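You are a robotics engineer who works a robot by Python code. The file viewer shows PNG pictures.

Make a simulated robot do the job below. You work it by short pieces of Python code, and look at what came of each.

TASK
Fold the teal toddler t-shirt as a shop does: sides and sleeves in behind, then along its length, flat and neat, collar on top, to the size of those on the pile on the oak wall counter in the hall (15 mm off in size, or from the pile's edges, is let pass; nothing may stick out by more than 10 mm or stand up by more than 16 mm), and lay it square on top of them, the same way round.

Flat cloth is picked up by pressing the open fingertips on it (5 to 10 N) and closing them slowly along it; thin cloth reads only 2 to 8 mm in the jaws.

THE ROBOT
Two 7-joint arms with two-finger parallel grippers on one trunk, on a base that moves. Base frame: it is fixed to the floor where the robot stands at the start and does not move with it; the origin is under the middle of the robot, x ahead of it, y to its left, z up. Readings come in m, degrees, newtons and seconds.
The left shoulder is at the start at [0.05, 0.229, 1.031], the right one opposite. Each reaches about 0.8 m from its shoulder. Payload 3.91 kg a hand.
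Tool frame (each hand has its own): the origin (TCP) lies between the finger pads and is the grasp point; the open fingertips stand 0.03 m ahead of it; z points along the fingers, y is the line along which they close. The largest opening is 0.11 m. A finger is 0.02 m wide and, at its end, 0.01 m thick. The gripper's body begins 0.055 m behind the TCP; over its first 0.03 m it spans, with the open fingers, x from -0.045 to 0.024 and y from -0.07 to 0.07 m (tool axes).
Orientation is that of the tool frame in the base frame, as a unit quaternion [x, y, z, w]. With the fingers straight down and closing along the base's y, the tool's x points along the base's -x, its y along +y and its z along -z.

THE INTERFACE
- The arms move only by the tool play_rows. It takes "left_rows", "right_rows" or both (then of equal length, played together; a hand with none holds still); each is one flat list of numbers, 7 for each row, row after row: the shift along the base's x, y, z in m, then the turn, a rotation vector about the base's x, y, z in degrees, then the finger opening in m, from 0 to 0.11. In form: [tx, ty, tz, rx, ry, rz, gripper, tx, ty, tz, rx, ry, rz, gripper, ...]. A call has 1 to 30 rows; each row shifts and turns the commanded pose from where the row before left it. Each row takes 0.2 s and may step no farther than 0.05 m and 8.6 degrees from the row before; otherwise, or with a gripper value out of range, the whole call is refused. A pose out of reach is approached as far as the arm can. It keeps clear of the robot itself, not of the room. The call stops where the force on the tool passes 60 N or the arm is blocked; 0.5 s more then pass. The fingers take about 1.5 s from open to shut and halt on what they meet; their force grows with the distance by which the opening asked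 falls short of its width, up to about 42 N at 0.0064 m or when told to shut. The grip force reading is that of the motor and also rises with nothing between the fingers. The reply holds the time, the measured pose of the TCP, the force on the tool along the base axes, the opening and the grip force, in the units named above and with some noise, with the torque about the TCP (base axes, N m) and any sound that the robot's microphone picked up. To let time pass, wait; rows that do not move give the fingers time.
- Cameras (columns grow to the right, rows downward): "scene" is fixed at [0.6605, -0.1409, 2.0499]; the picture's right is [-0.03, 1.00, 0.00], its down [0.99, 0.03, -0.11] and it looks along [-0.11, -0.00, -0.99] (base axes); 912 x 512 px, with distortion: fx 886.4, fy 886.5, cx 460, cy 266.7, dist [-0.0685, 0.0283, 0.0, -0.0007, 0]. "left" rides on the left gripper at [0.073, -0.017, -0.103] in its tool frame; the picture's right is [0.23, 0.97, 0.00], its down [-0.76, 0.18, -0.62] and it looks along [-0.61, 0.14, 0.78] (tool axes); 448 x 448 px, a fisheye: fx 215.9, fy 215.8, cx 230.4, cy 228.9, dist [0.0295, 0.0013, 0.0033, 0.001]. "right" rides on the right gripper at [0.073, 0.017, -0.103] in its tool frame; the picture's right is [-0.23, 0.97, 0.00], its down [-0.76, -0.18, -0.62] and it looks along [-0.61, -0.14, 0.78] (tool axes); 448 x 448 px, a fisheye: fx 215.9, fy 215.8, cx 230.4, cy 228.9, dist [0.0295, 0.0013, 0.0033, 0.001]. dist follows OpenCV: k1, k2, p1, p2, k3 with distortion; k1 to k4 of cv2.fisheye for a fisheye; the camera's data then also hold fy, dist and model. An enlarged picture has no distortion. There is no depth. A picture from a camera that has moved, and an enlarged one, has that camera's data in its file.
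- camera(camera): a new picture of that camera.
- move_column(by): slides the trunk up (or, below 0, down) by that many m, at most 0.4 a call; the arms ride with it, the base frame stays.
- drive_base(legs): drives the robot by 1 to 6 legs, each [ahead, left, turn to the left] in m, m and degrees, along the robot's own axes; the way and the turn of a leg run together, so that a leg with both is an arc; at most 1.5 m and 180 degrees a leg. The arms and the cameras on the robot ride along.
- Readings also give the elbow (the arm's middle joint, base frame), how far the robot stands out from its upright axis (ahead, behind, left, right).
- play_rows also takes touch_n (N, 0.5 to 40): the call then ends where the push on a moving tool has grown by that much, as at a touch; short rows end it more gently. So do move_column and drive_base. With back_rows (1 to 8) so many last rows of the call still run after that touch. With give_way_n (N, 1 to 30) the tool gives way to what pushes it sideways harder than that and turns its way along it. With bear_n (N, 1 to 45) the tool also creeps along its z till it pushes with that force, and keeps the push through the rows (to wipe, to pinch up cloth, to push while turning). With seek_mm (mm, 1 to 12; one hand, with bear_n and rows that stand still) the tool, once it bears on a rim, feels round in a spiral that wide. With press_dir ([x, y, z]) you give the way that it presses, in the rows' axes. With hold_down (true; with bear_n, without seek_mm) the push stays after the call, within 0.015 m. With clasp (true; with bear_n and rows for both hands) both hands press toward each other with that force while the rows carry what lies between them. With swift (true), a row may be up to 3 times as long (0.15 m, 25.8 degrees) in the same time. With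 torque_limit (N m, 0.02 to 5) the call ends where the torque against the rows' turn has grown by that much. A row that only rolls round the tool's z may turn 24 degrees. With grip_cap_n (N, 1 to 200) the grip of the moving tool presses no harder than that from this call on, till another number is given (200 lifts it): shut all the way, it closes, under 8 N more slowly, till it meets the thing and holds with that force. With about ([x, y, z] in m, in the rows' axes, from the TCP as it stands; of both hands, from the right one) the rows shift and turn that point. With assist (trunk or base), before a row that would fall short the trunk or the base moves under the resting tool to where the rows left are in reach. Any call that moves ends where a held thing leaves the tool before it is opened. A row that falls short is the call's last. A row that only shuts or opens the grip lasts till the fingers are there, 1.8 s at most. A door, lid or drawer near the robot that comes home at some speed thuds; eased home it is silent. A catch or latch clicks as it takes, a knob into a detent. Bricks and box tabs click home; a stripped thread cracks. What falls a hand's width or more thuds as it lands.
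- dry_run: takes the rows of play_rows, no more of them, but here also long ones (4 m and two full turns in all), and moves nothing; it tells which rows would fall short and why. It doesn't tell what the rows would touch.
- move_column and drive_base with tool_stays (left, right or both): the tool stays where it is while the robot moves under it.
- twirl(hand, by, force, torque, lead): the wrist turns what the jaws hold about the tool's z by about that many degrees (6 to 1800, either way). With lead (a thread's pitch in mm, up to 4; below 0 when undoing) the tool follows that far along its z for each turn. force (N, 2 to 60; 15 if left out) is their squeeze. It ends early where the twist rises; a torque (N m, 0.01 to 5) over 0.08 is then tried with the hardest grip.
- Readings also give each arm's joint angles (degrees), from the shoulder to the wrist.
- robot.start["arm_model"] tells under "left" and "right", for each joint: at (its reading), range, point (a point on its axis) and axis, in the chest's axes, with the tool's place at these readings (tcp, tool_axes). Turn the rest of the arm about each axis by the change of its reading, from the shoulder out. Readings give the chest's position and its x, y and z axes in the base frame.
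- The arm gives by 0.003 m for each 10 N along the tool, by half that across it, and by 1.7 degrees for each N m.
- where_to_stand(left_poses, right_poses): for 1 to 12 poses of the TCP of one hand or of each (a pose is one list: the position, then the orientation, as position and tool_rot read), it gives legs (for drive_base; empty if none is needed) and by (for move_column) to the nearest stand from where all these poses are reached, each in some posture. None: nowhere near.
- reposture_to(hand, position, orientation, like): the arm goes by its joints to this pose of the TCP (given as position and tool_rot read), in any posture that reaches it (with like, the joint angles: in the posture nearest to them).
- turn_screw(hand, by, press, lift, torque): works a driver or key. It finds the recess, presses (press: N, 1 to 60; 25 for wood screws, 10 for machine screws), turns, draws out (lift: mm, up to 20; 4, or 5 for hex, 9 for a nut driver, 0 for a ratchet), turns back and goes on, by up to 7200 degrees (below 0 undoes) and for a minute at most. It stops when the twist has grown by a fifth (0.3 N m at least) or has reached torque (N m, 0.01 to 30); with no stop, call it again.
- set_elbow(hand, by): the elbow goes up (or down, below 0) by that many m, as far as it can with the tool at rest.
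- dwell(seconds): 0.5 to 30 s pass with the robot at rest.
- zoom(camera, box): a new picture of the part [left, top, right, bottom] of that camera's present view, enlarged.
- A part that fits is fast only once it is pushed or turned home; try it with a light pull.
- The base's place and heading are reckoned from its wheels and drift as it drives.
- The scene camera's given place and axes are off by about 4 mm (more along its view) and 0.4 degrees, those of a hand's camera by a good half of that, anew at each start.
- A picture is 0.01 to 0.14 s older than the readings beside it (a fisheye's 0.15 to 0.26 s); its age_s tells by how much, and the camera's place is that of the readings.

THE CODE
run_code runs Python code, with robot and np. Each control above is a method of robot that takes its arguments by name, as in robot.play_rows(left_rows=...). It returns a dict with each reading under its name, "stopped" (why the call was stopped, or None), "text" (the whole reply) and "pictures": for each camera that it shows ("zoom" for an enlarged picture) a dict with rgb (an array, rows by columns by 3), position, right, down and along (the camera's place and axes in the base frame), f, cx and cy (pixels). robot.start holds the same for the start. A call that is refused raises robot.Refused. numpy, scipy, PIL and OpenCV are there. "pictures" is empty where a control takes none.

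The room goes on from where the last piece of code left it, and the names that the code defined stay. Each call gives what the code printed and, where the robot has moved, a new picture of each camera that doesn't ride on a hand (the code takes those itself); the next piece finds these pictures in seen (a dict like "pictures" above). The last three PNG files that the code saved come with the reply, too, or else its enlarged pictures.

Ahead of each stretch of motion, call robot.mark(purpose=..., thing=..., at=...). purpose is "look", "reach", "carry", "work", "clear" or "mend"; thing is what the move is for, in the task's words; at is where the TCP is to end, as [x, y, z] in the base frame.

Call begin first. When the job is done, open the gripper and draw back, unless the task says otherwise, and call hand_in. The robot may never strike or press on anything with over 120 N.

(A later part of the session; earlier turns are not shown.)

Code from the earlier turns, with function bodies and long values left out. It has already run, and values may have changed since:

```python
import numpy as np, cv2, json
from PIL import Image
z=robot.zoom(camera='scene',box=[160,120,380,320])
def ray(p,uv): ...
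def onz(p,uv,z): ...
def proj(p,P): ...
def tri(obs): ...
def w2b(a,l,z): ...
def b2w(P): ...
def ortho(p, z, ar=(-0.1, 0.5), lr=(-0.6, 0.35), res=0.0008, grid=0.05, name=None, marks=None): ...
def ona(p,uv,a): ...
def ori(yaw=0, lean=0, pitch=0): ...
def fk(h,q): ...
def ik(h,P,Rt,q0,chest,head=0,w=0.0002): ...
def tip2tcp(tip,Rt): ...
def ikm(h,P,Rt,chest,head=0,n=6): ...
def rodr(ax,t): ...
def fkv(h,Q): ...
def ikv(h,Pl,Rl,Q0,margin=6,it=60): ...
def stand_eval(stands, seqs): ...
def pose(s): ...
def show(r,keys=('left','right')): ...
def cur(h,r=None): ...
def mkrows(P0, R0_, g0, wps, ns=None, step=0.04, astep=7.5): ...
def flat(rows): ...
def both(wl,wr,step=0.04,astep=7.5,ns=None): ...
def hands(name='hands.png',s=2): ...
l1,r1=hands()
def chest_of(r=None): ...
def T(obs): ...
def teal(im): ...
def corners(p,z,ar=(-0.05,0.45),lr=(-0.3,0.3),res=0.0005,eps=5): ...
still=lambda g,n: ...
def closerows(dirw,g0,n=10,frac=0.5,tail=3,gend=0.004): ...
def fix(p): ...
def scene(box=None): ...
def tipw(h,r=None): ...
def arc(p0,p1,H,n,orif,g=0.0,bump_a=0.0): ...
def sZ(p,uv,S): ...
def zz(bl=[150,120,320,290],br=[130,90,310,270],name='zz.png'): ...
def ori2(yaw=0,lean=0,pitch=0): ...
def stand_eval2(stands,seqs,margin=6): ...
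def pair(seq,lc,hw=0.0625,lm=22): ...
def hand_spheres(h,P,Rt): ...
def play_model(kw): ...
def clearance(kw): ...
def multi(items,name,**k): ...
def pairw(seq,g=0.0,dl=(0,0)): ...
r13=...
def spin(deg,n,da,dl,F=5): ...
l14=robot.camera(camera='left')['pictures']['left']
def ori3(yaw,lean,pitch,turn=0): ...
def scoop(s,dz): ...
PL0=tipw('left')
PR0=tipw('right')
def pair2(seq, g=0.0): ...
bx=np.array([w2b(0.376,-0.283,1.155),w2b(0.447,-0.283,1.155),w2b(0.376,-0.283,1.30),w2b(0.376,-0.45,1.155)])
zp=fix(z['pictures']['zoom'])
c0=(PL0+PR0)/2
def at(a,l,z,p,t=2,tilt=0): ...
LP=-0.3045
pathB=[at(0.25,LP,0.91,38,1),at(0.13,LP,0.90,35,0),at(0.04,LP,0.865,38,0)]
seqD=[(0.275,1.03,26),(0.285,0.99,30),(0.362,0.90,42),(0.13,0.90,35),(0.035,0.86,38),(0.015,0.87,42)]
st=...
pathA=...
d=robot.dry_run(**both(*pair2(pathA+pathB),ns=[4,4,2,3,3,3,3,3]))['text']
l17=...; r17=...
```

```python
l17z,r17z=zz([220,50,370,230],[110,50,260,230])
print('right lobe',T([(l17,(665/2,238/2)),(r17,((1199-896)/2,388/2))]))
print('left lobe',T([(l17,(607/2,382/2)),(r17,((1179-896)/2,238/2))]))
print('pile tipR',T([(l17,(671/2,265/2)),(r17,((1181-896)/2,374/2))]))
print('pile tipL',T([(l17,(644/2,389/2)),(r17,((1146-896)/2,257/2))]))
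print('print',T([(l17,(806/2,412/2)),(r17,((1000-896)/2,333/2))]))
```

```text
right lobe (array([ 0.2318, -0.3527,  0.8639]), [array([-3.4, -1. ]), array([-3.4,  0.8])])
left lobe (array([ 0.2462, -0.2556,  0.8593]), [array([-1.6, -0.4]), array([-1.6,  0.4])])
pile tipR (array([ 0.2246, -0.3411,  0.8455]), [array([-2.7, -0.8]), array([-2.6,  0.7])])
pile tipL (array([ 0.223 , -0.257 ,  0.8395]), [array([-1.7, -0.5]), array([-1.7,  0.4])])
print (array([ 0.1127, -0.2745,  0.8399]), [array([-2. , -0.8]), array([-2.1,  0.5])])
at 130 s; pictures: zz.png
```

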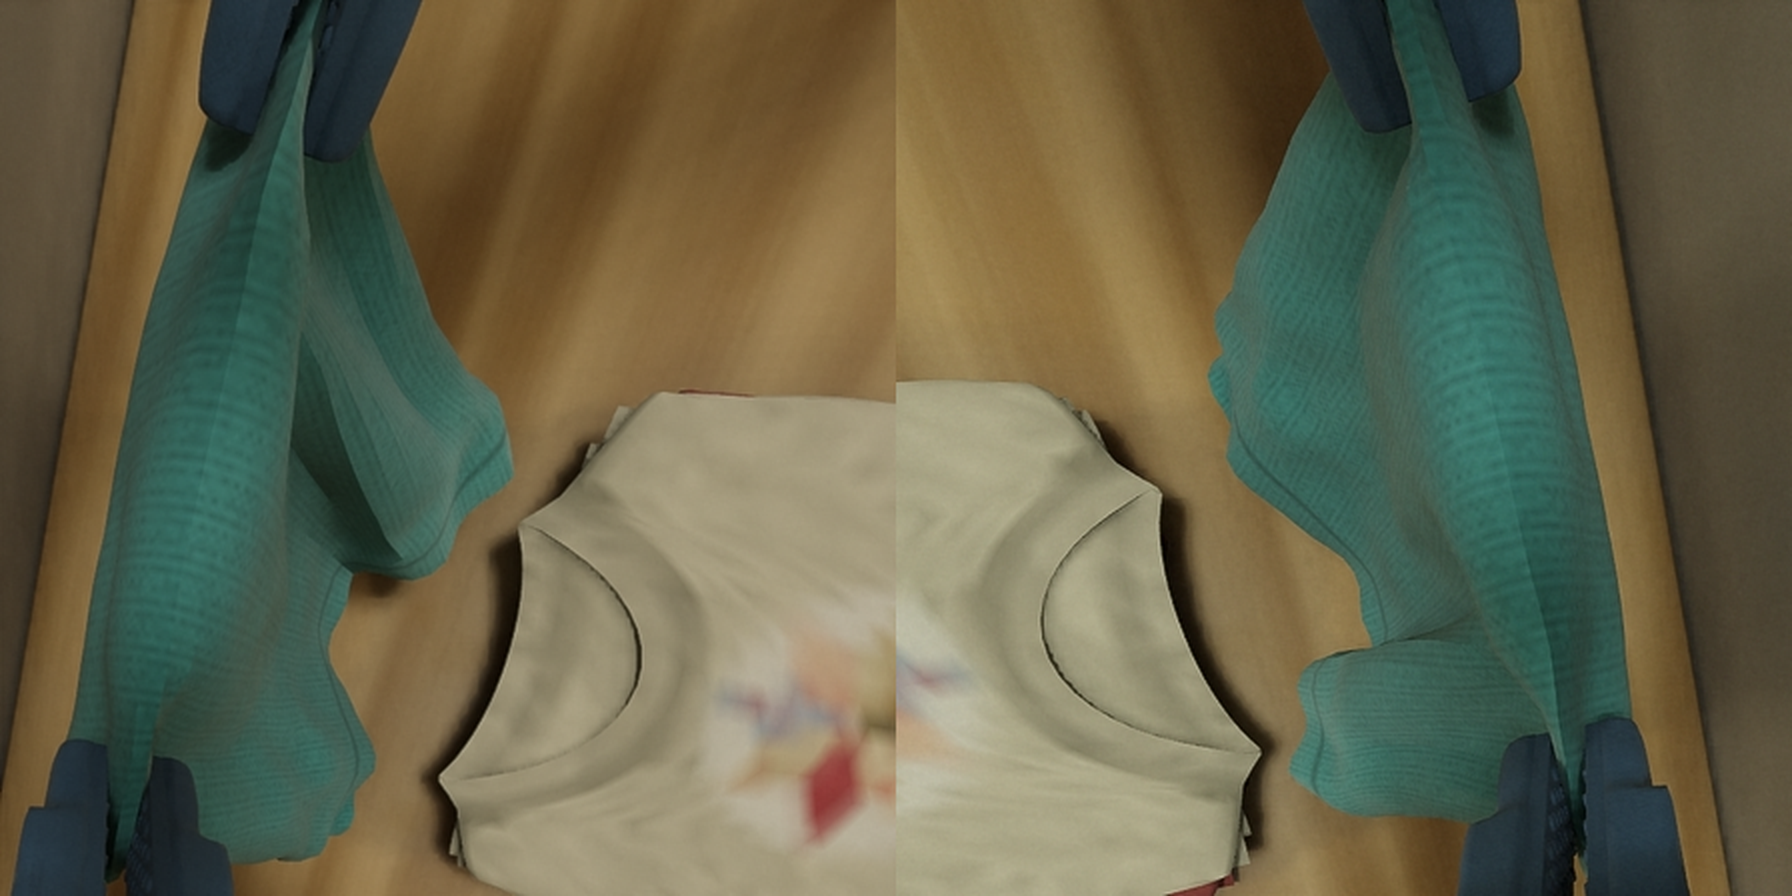

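```python
kw=both(*pair2([at(0.292,LP,0.982,33,2,-0.004)]+pathA[3:]),ns=[2,4,5]); print(clearance(kw))
d=robot.dry_run(**kw)['text']; print(d)
if 'every row' in d:
    state=robot.play_rows(**kw); show(state)
    l18,r18=hands()
    l18z,r18z=zz([220,30,400,230],[70,30,250,230])
    s7=scene([110,220,330,420]); Image.fromarray(s7['rgb']).save('s1.png')
```

```text
hands 0.020 (row 11), wall 0.088
every row is in reach
t 133.0 stopped None base [0.1744, -0.0124, -23.7] chest [0.1751, -0.0114, 1.1814]
  left tip [ 0.3539 -0.2469  0.8985] F [-1.2, 0.3, -1.2] gap 0.0067 gf 23.0 q [74.7, -22.4, -93.2, 25.0, -123.7, 33.8, -36.6] rv [-49.4 -18.   74.2]
  right tip [ 0.3537 -0.3636  0.9012] F [-0.2, 0.8, -0.2] gap 0.0051 gf 41.7 q [61.4, 52.3, -69.3, 72.4, -94.1, 34.3, -85.3] rv [ 49.6 -19.8 -77.9]
at 133 s; pictures: scene, hands.png, zz.png, s1.png
```

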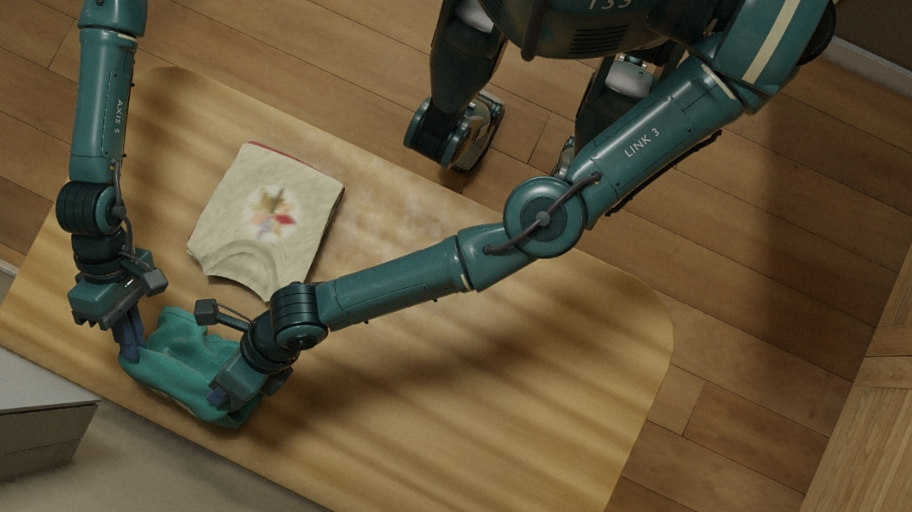

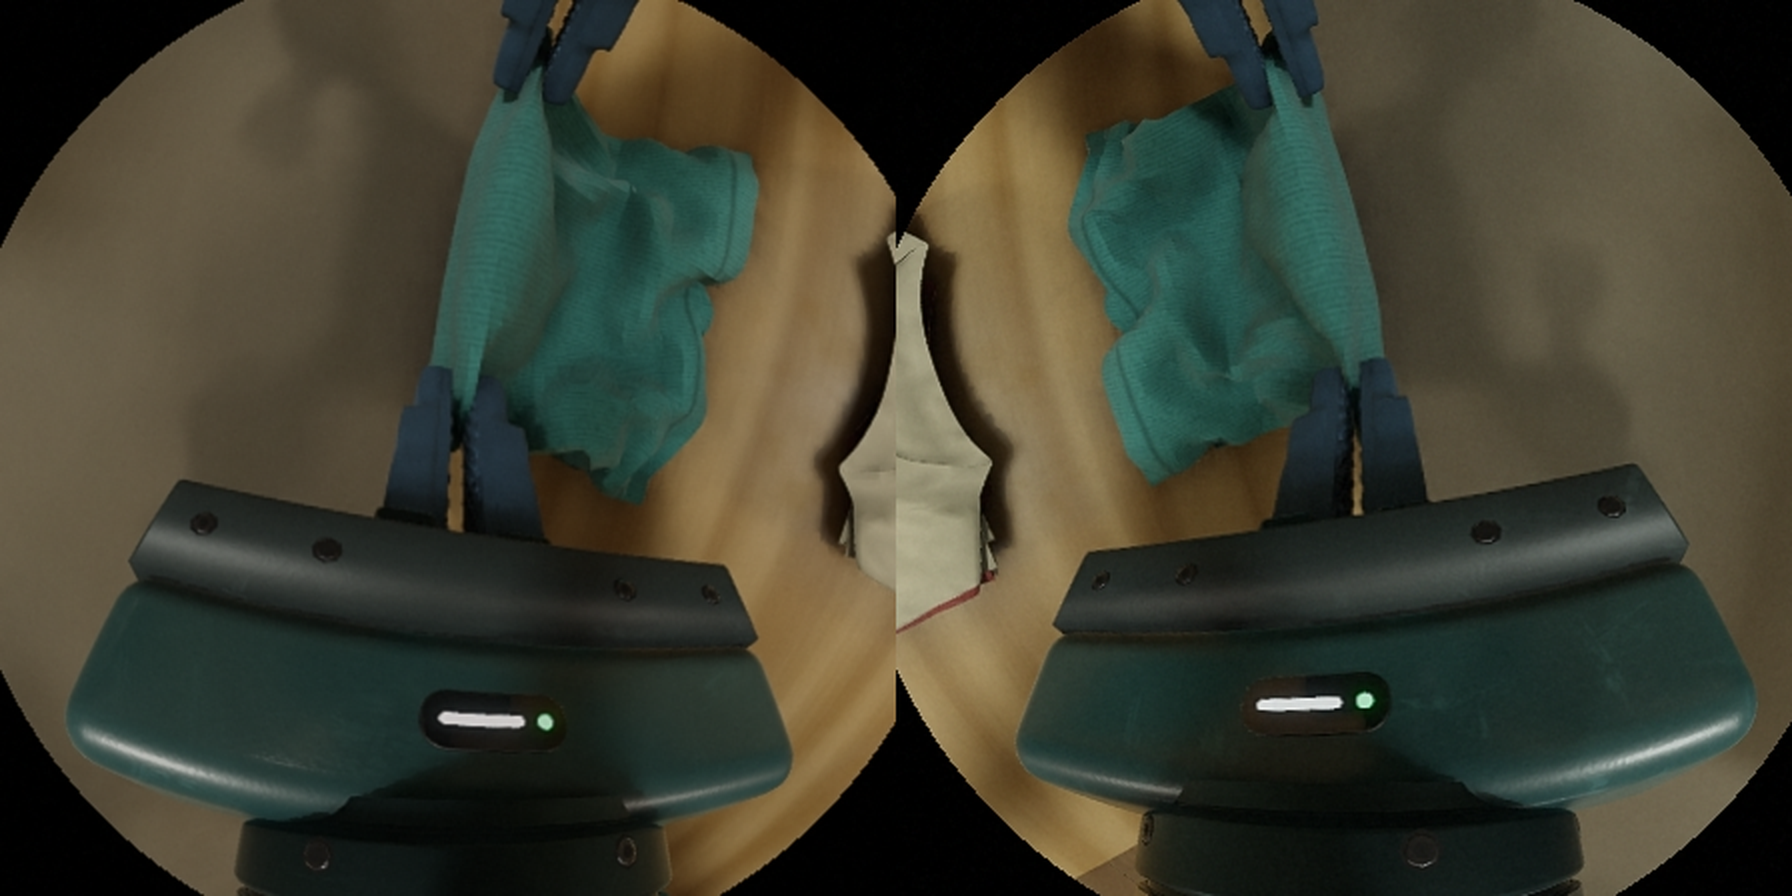

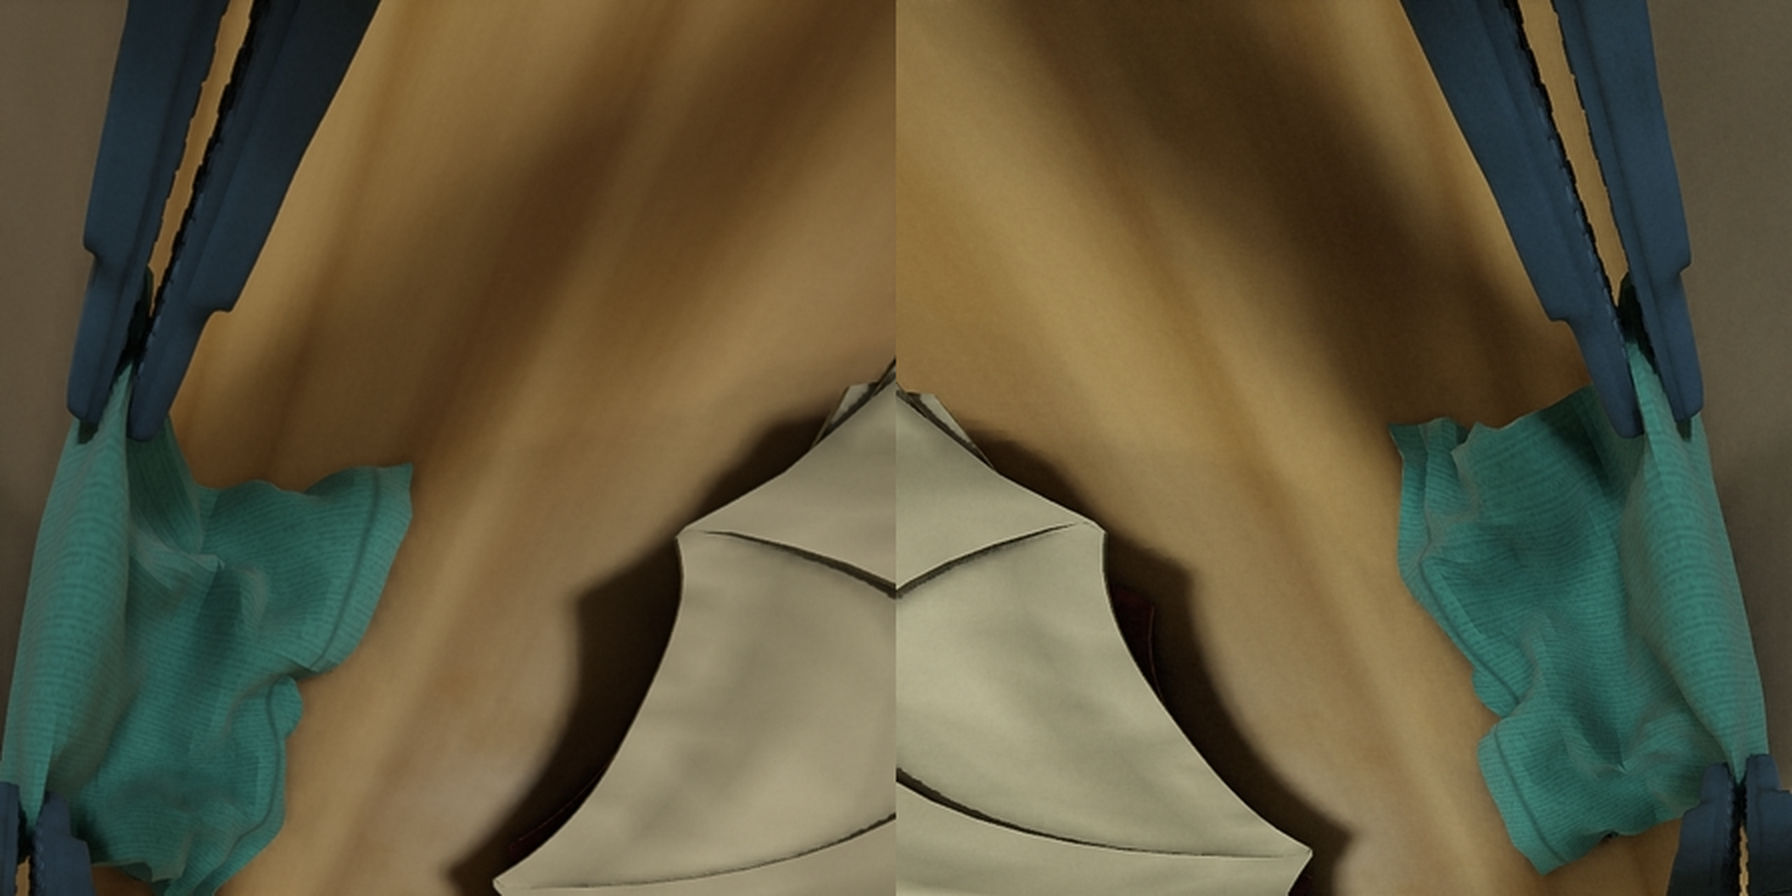

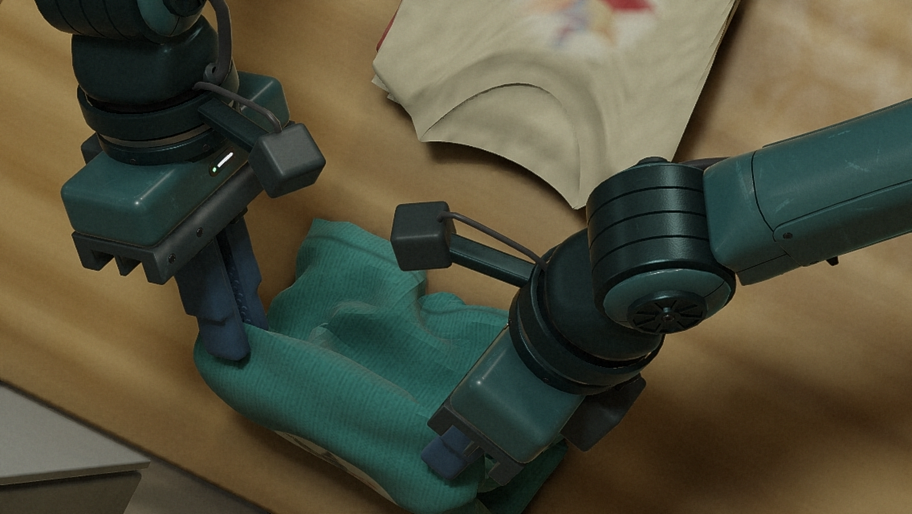

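```python
ims=multi([(l18,0.825),(r18,0.825),(s7,0.825)],'o1.png',ar=(0.24,0.43),lr=(-0.42,-0.18),res=0.0004,grid=0.02)
Image.fromarray(np.hstack(ims)).save('o1.png')
print('hem R corner',T([(l18,(751/2,153/2)),(r18,((1151-896)/2,484/2))]))
print('hem L corner',T([(l18,(643/2,501/2)),(r18,((1087-896)/2,134/2))]))
print('groove',T([(l18,(708/2,284/2)),(r18,((1122-896)/2,333/2))]))
l18z,r18z=zz([245,110,345,260],[110,95,210,245])
```

```text
hem R corner (array([ 0.2875, -0.3854,  0.8104]), [array([-3.7, -0.9]), array([-3.5,  1.1])])
hem L corner (array([ 0.3039, -0.2064,  0.8078]), [array([-2.5, -1. ]), array([-2.6,  0.5])])
groove (array([ 0.298 , -0.3141,  0.8139]), [array([-2.8, -0.8]), array([-2.8,  0.8])])
at 133 s; pictures: o1.png, zz.png
```

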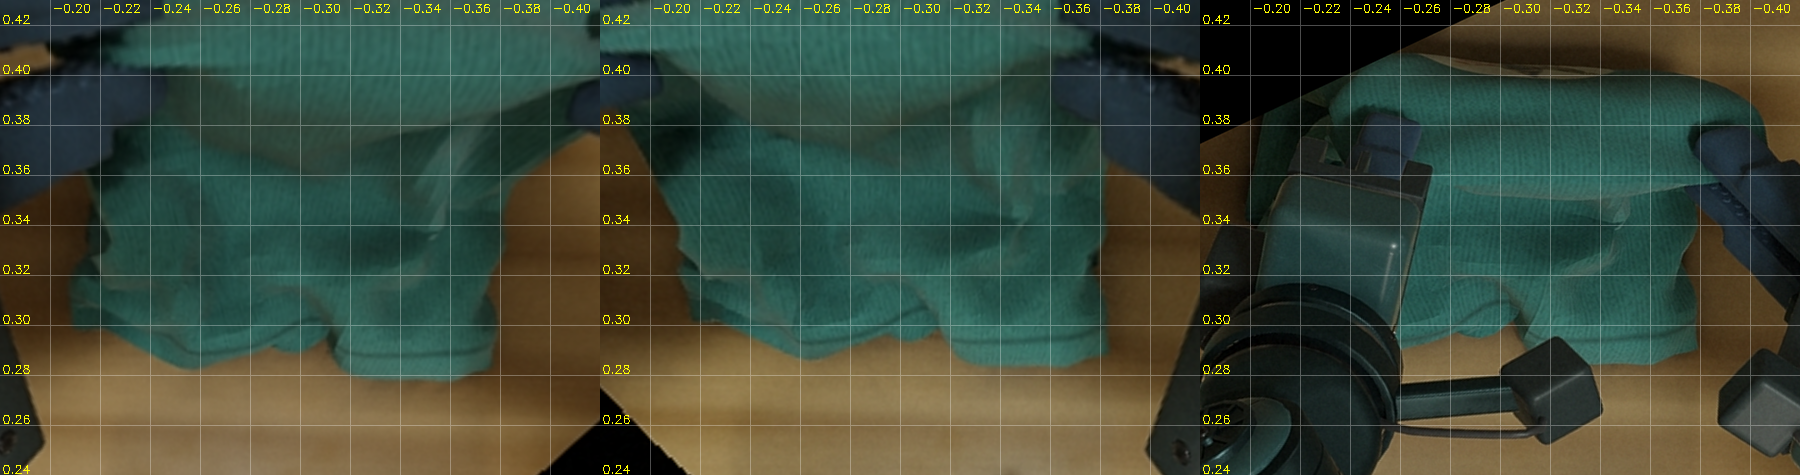

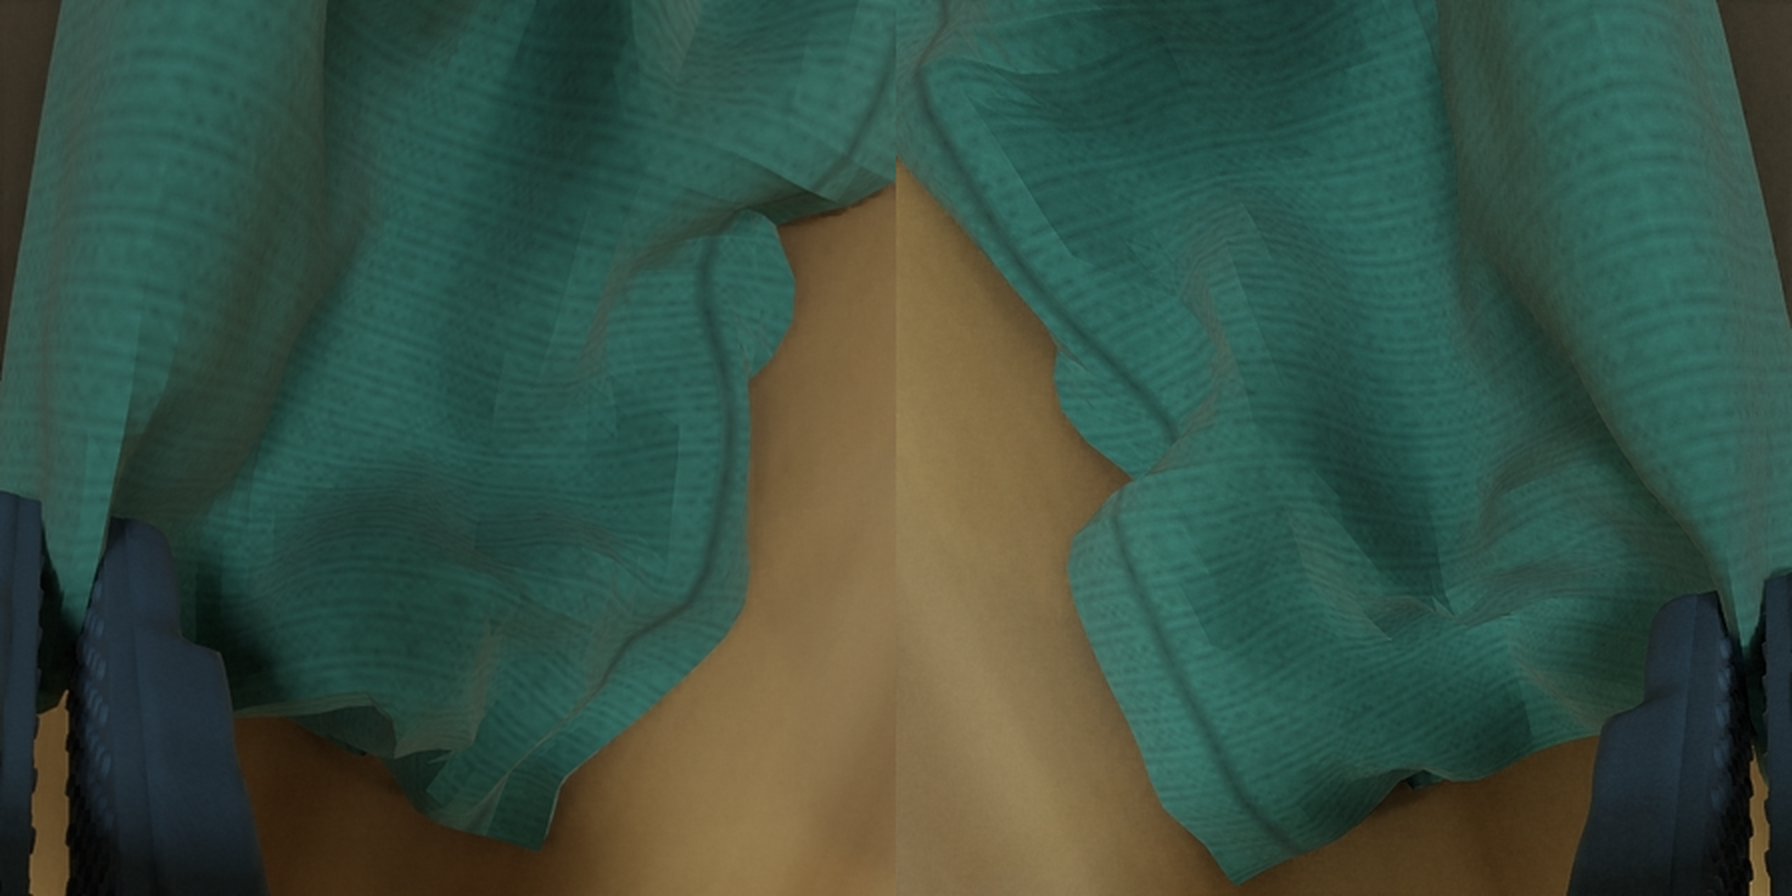

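```python
kw=both(*pair2([at(0.30,LP,0.915,41,1,-0.001),at(0.215,LP,0.92,36,1,0)]),ns=[4,6]); print(clearance(kw))
d=robot.dry_run(**kw)['text']; print(d)
if 'every row' in d:
    state=robot.play_rows(**kw); show(state)
    l19,r19=hands()
    s7=scene([110,200,330,420]); Image.fromarray(s7['rgb']).save('s1.png')
```

```text
hands 0.020 (row 1), wall 0.102
every row is in reach
t 135.4 stopped None base [0.1744, -0.0124, -23.7] chest [0.1749, -0.0114, 1.1814]
  left tip [ 0.2162 -0.2446  0.9205] F [-0.9, 0.1, -1.2] gap 0.0067 gf 23.7 q [79.5, -5.9, -95.2, 74.8, -133.6, 57.8, -4.9] rv [-43.2 -11.2  77.6]
  right tip [ 0.2138 -0.3625  0.9205] F [-0.1, 0.5, 0.1] gap 0.0051 gf 42.2 q [58.2, 74.2, -70.2, 105.6, -100.9, 40.9, -64.3] rv [ 42.8 -12.8 -81.2]
at 136 s; pictures: scene, hands.png, s1.png
```

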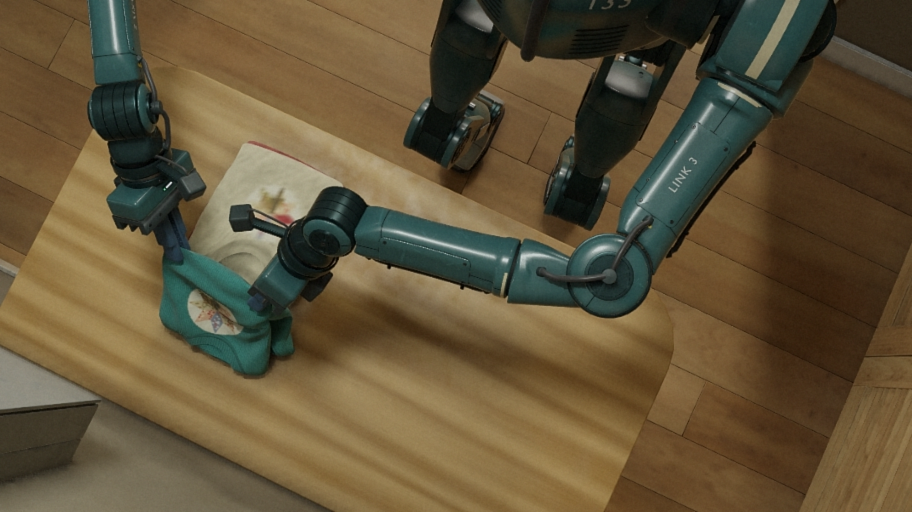

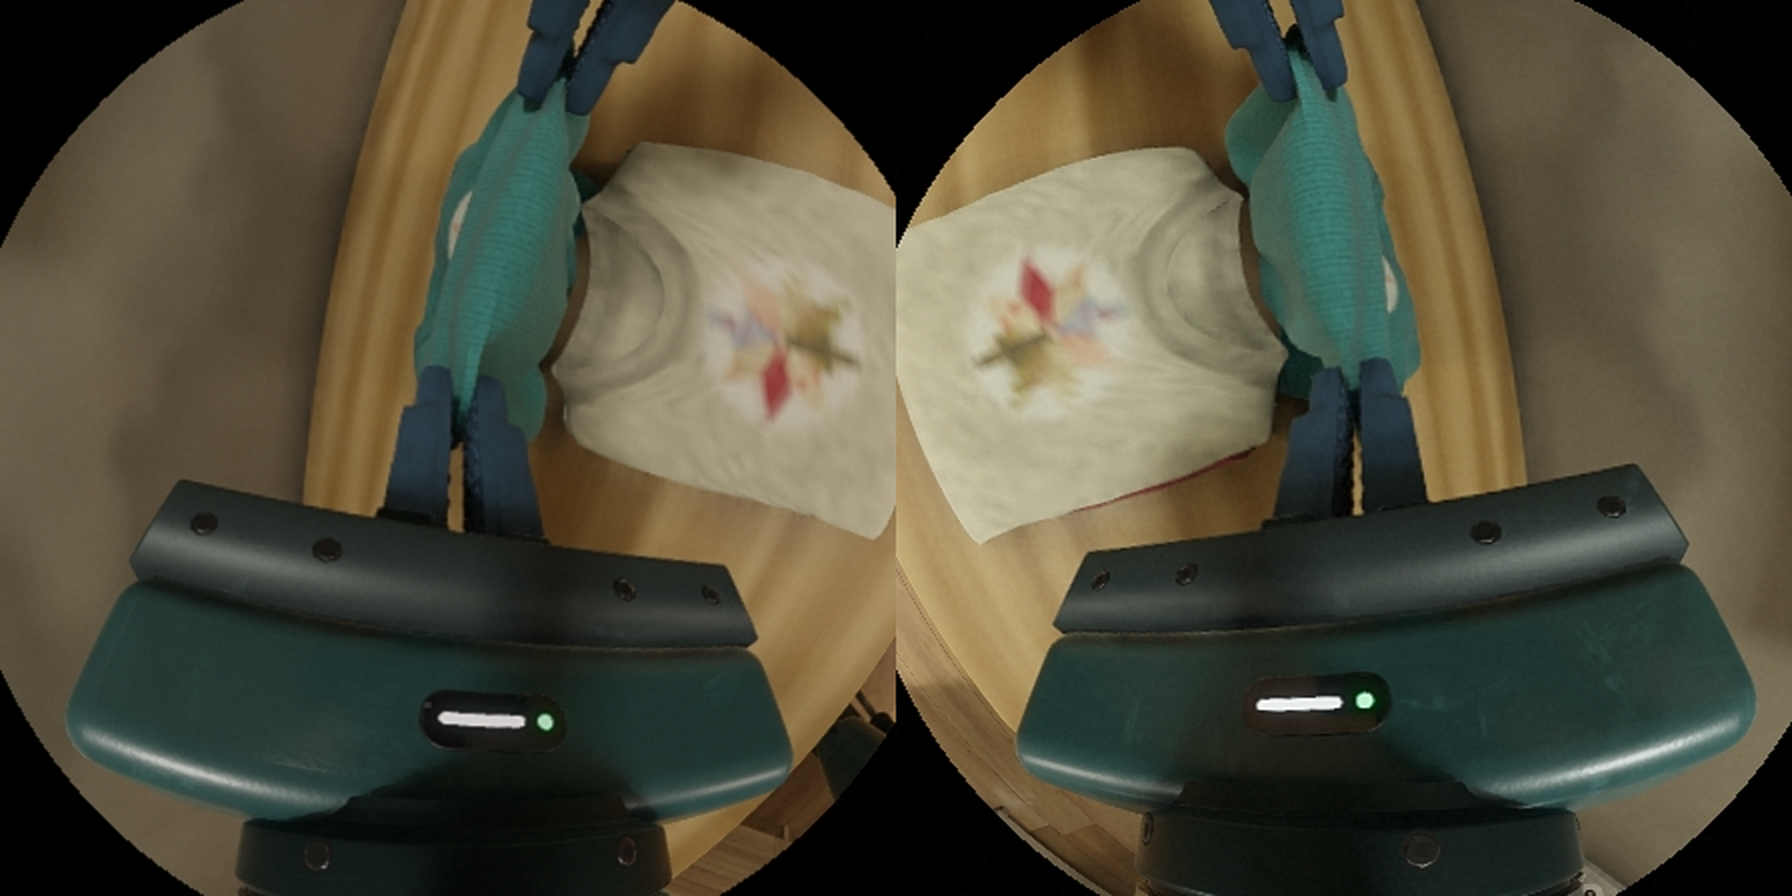

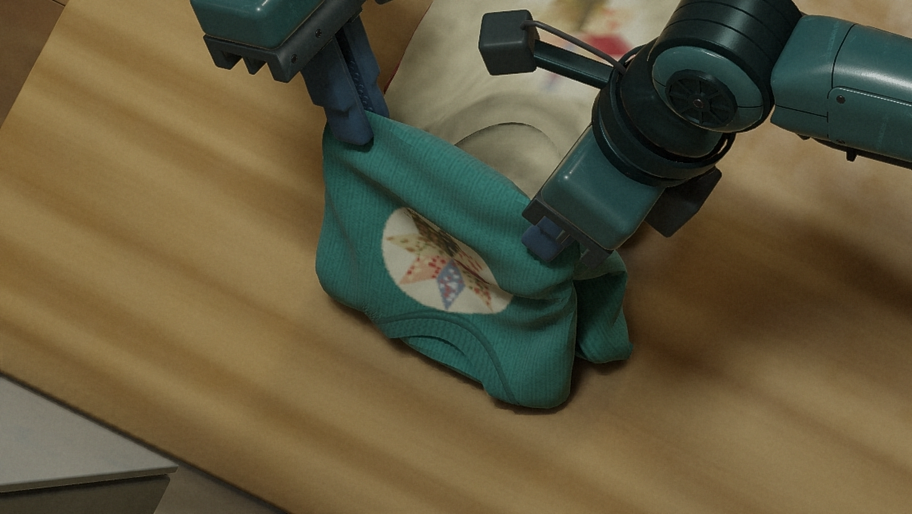

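```python
kw=both(*pair2([at(0.16,LP,0.935,34,1,0),at(0.10,LP,0.935,33,0.5,0)]),ns=[5,5]); print(clearance(kw))
d=robot.dry_run(**kw)['text']; print(d)
if 'every row' in d:
    state=robot.play_rows(**kw); show(state)
    l19,r19=hands()
    s7=scene([130,150,350,370]); Image.fromarray(s7['rgb']).save('s1.png')
```

```text
hands 0.020 (row 1), wall 0.228
every row is in reach
t 138.0 stopped None base [0.1744, -0.0124, -23.7] chest [0.1749, -0.0114, 1.1811]
  left tip [ 0.1008 -0.2465  0.9353] F [-1.0, 0.2, -1.0] gap 0.0067 gf 23.1 q [79.0, -4.8, -94.1, 96.4, -136.8, 72.6, 9.1] rv [-40.7  -8.3  77.8]
  right tip [ 0.0997 -0.3637  0.9358] F [0.0, 0.5, -0.4] gap 0.0051 gf 41.5 q [53.8, 93.8, -70.8, 127.4, -101.2, 36.8, -57.1] rv [ 40.9 -10.3 -82.7]
at 138 s; pictures: scene, hands.png, s1.png
```

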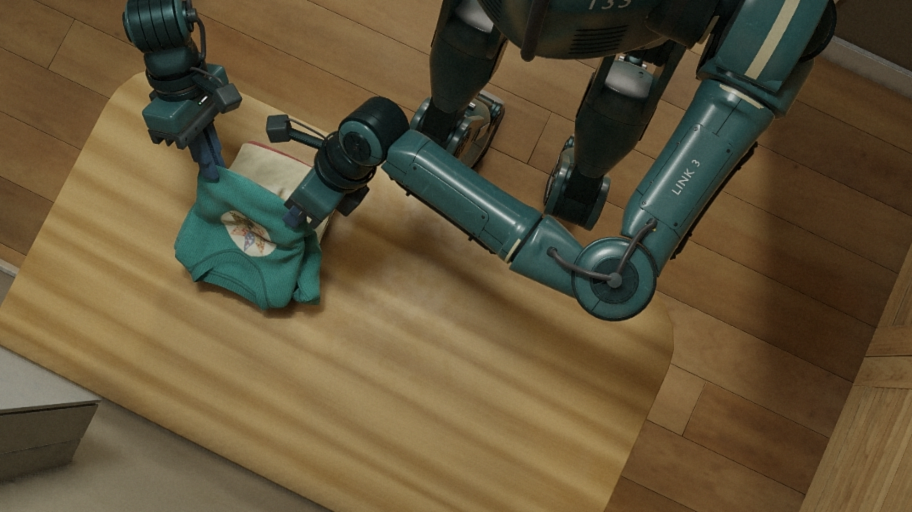

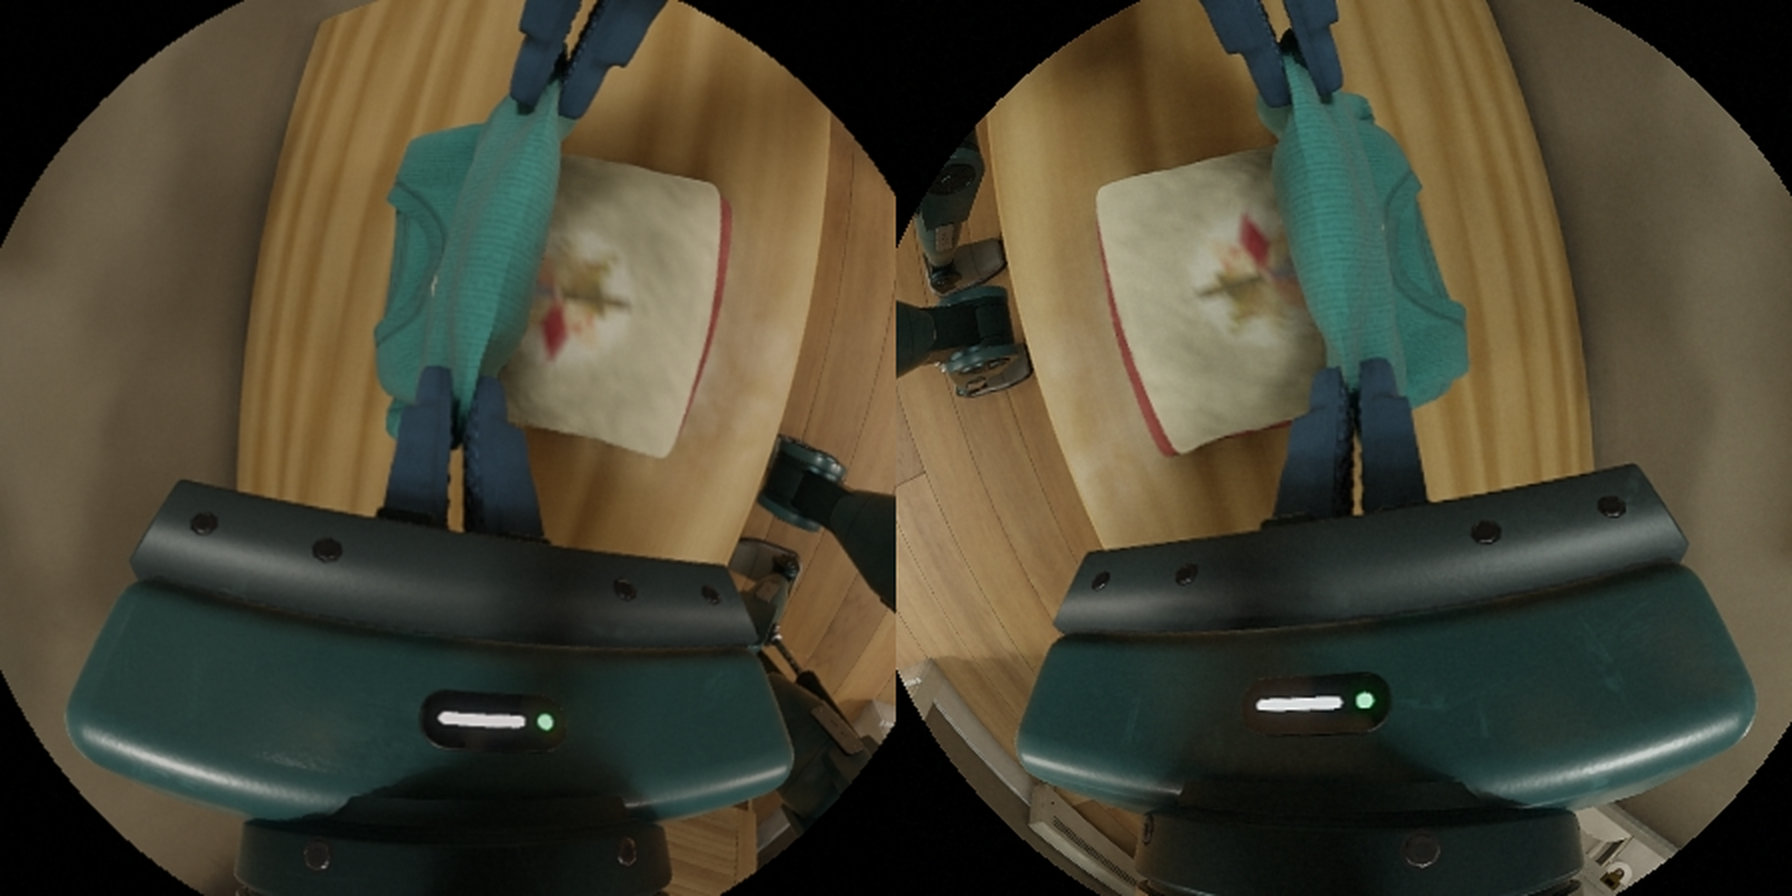

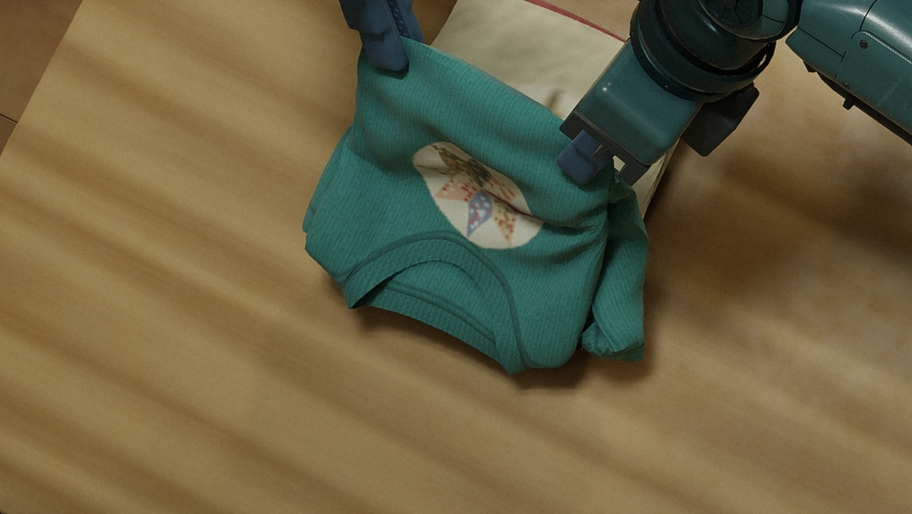

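```python
kw=both(*pair2([at(0.07,LP+0.002,0.90,35,0.5,0),at(0.042,LP+0.004,0.868,38,0.5,0)]),ns=[5,5]); print(clearance(kw))
d=robot.dry_run(**kw)['text']; print(d)
if 'every row' in d:
    state=robot.play_rows(**kw); show(state)
    l20,r20=hands()
    s8=scene([150,120,370,340]); Image.fromarray(s8['rgb']).save('s1.png')
    PILE=np.array([(0.034,-0.2245),(0.03,-0.24),(0.029,-0.30),(0.034,-0.365),(0.04,-0.379),(0.16,-0.3865),(0.20,-0.3855),(0.216,-0.353),(0.228,-0.3425),(0.2165,-0.295),(0.2255,-0.251),(0.215,-0.24),(0.20,-0.2165),(0.18,-0.2145),(0.10,-0.222)])
    def overlay(p,z_,name,ar=(-0.02,0.28),lr=(-0.44,-0.14),res=0.0003,grid=0.02):
        ortho(p,z_,ar,lr,res,grid,name); im=np.array(Image.open(name))
        cv2.polylines(im,[np.int32(np.c_[(lr[1]-PILE[:,1])/res,(ar[1]-PILE[:,0])/res])],True,(255,0,0),1); Image.fromarray(im).save(name); return im
    _=overlay(s8,0.852,'o1.png')
```

```text
hands 0.020 (row 7), wall 0.333
every row is in reach
t 140.8 stopped None base [0.1744, -0.0124, -23.7] chest [0.175, -0.0114, 1.1811]
  left tip [ 0.0427 -0.2422  0.8677] F [-0.7, 0.1, -0.2] gap 0.0067 gf 23.6 q [71.2, -7.5, -105.2, 102.0, -153.9, 76.6, 21.9] rv [-44.3 -12.1  76.3]
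  right tip [ 0.0413 -0.3585  0.8675] F [-0.1, 0.5, -0.2] gap 0.0051 gf 42.3 q [48.5, 98.2, -89.1, 132.9, -145.5, 17.7, -27.6] rv [ 44.5 -14.3 -80.7]
at 142 s; pictures: scene, hands.png, s1.png, o1.png
```

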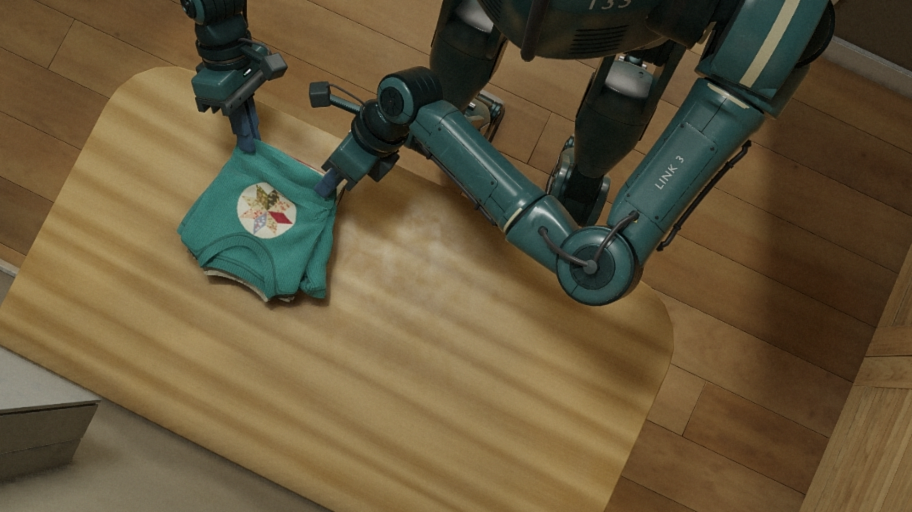

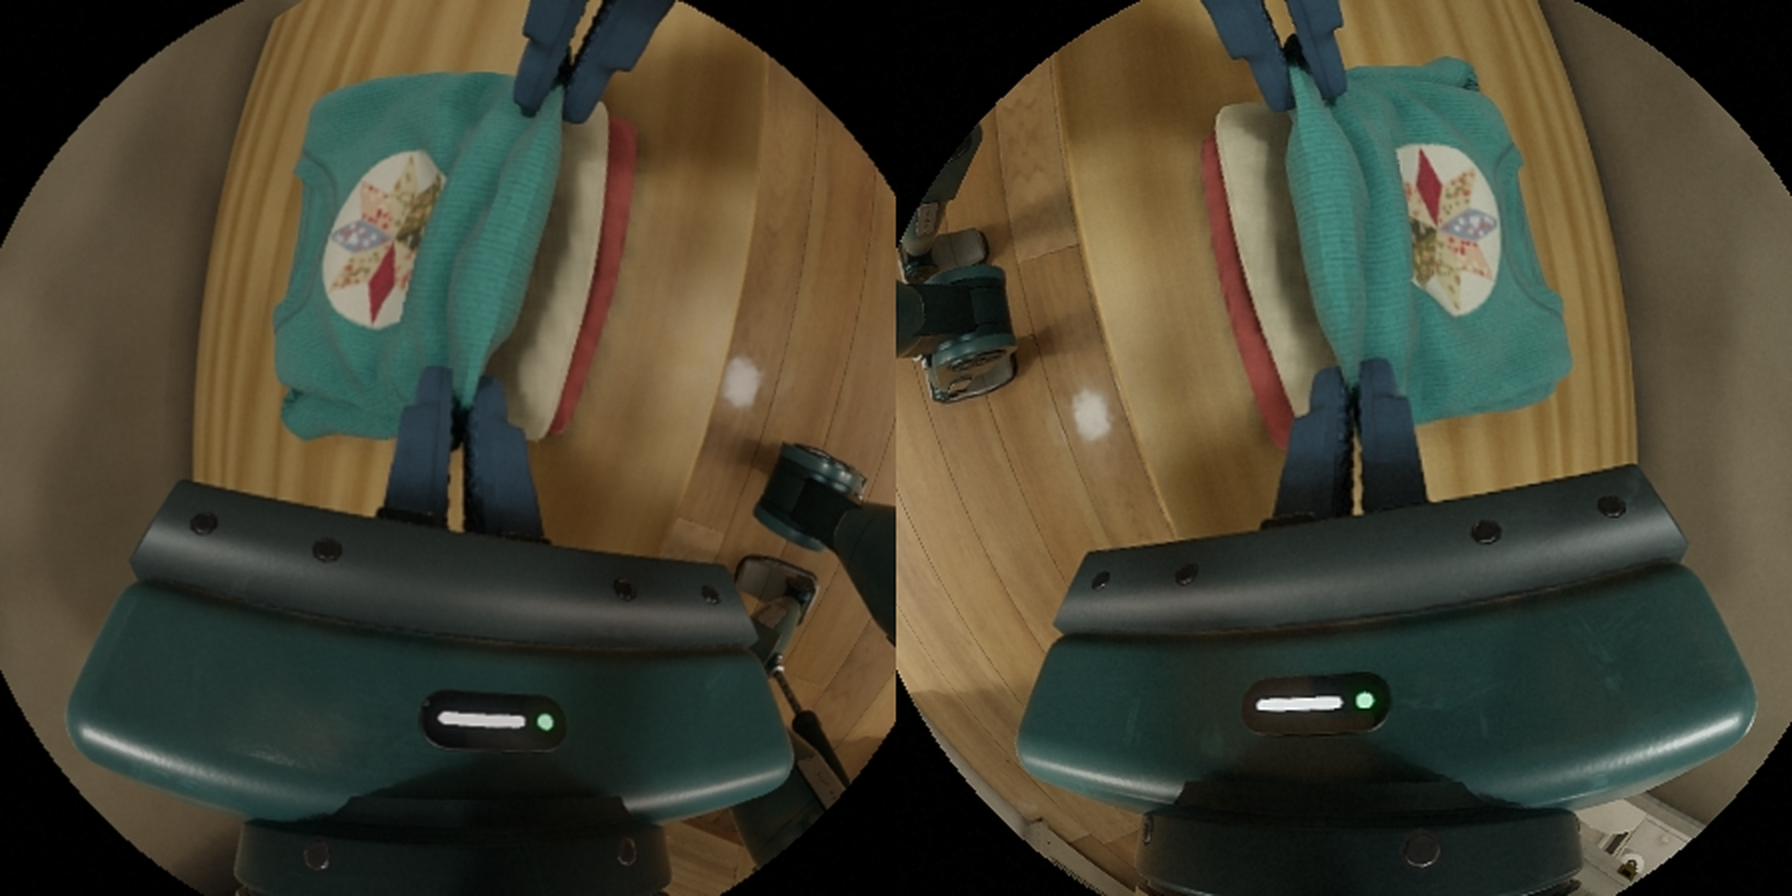

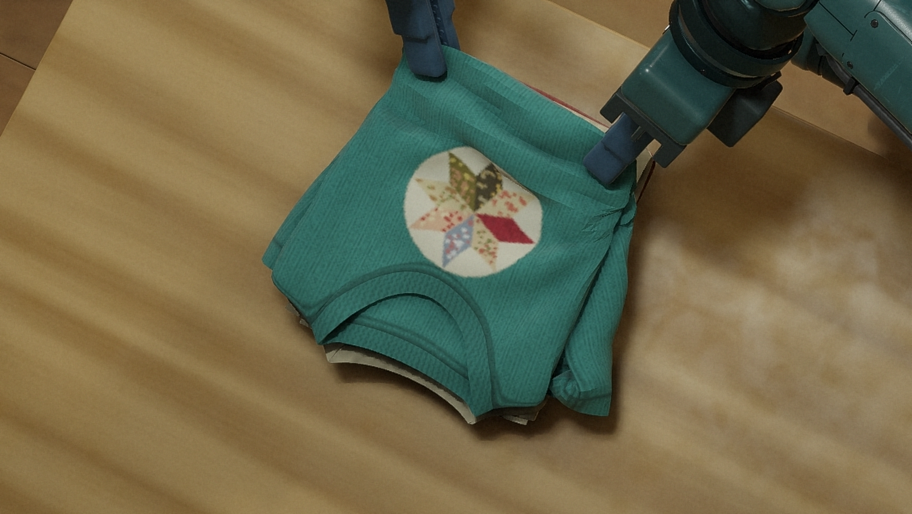

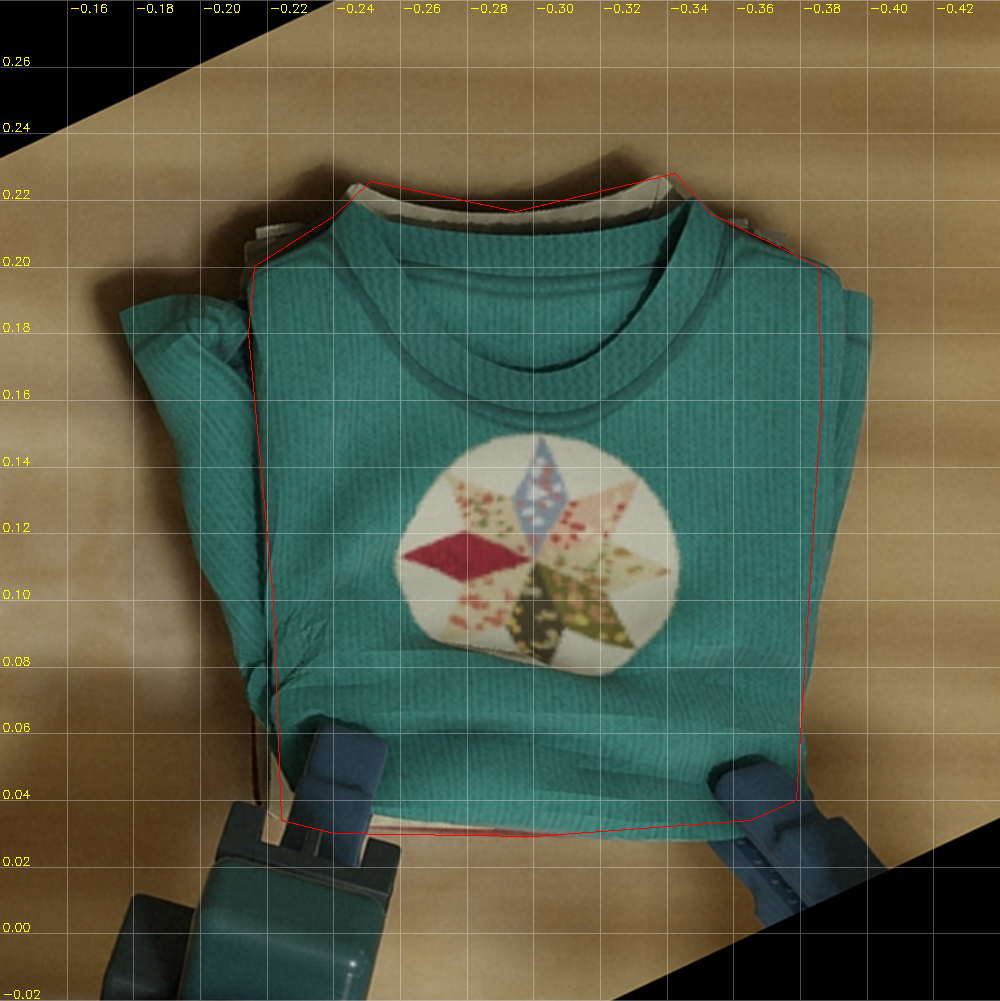

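```python
for pe in(52,48,44,40):
    s1_=[at(0.037,LP+0.004,0.858,pe,3.5,0)]
    w1=pair2(s1_); w2=pair2([at(0.035,LP+0.004,0.860,pe,3.5,0)],g=0.022); w3=pair2([at(0.018,LP+0.004,0.872,pe-6,3.5,0),at(0.015,LP+0.004,0.91,pe-18,3.5,0)],g=0.022)
    kwall=both(w1[0]+w2[0]+w3[0],w1[1]+w2[1]+w3[1],ns=[4,2,3,3])
    d=robot.dry_run(**kwall)['text']; print(pe,d,clearance(kwall))
    if 'every row' in d: break
if 'every row' in d:
    state=robot.play_rows(**both(*w1,ns=[4])); show(state)
    l20,r20=hands()
    s8=scene([150,120,370,340]); _=overlay(s8,0.852,'o1.png')
```

```text
52 right hand would fall short: row 4 (row 4: joint 3, 5 at its end (1 is at the shoulder); short by 0.003 m and 2.0 degrees; another posture of the arm reaches the last pose; with assist the robot looks for a place from which the rows are in reach) hands 0.020 (row 1), wall 0.400
48 every row is in reach hands 0.020 (row 1), wall 0.400
t 144.0 stopped None base [0.1744, -0.0124, -23.7] chest [0.1749, -0.0115, 1.181]
  left tip [ 0.0345 -0.2426  0.8572] F [-0.9, -0.4, 0.1] gap 0.0067 gf 22.9 q [71.6, -13.4, -114.1, 100.8, -163.4, 84.0, 32.2] rv [-51.2 -21.4  75.3]
  right tip [ 0.0391 -0.3594  0.859 ] F [-0.5, 0.6, 0.2] gap 0.0051 gf 42.0 q [97.6, 103.5, -141.5, 131.1, -165.0, 11.8, -25.1] rv [ 51.3 -20.9 -74.4]
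at 145 s; pictures: scene, hands.png, o1.png
```

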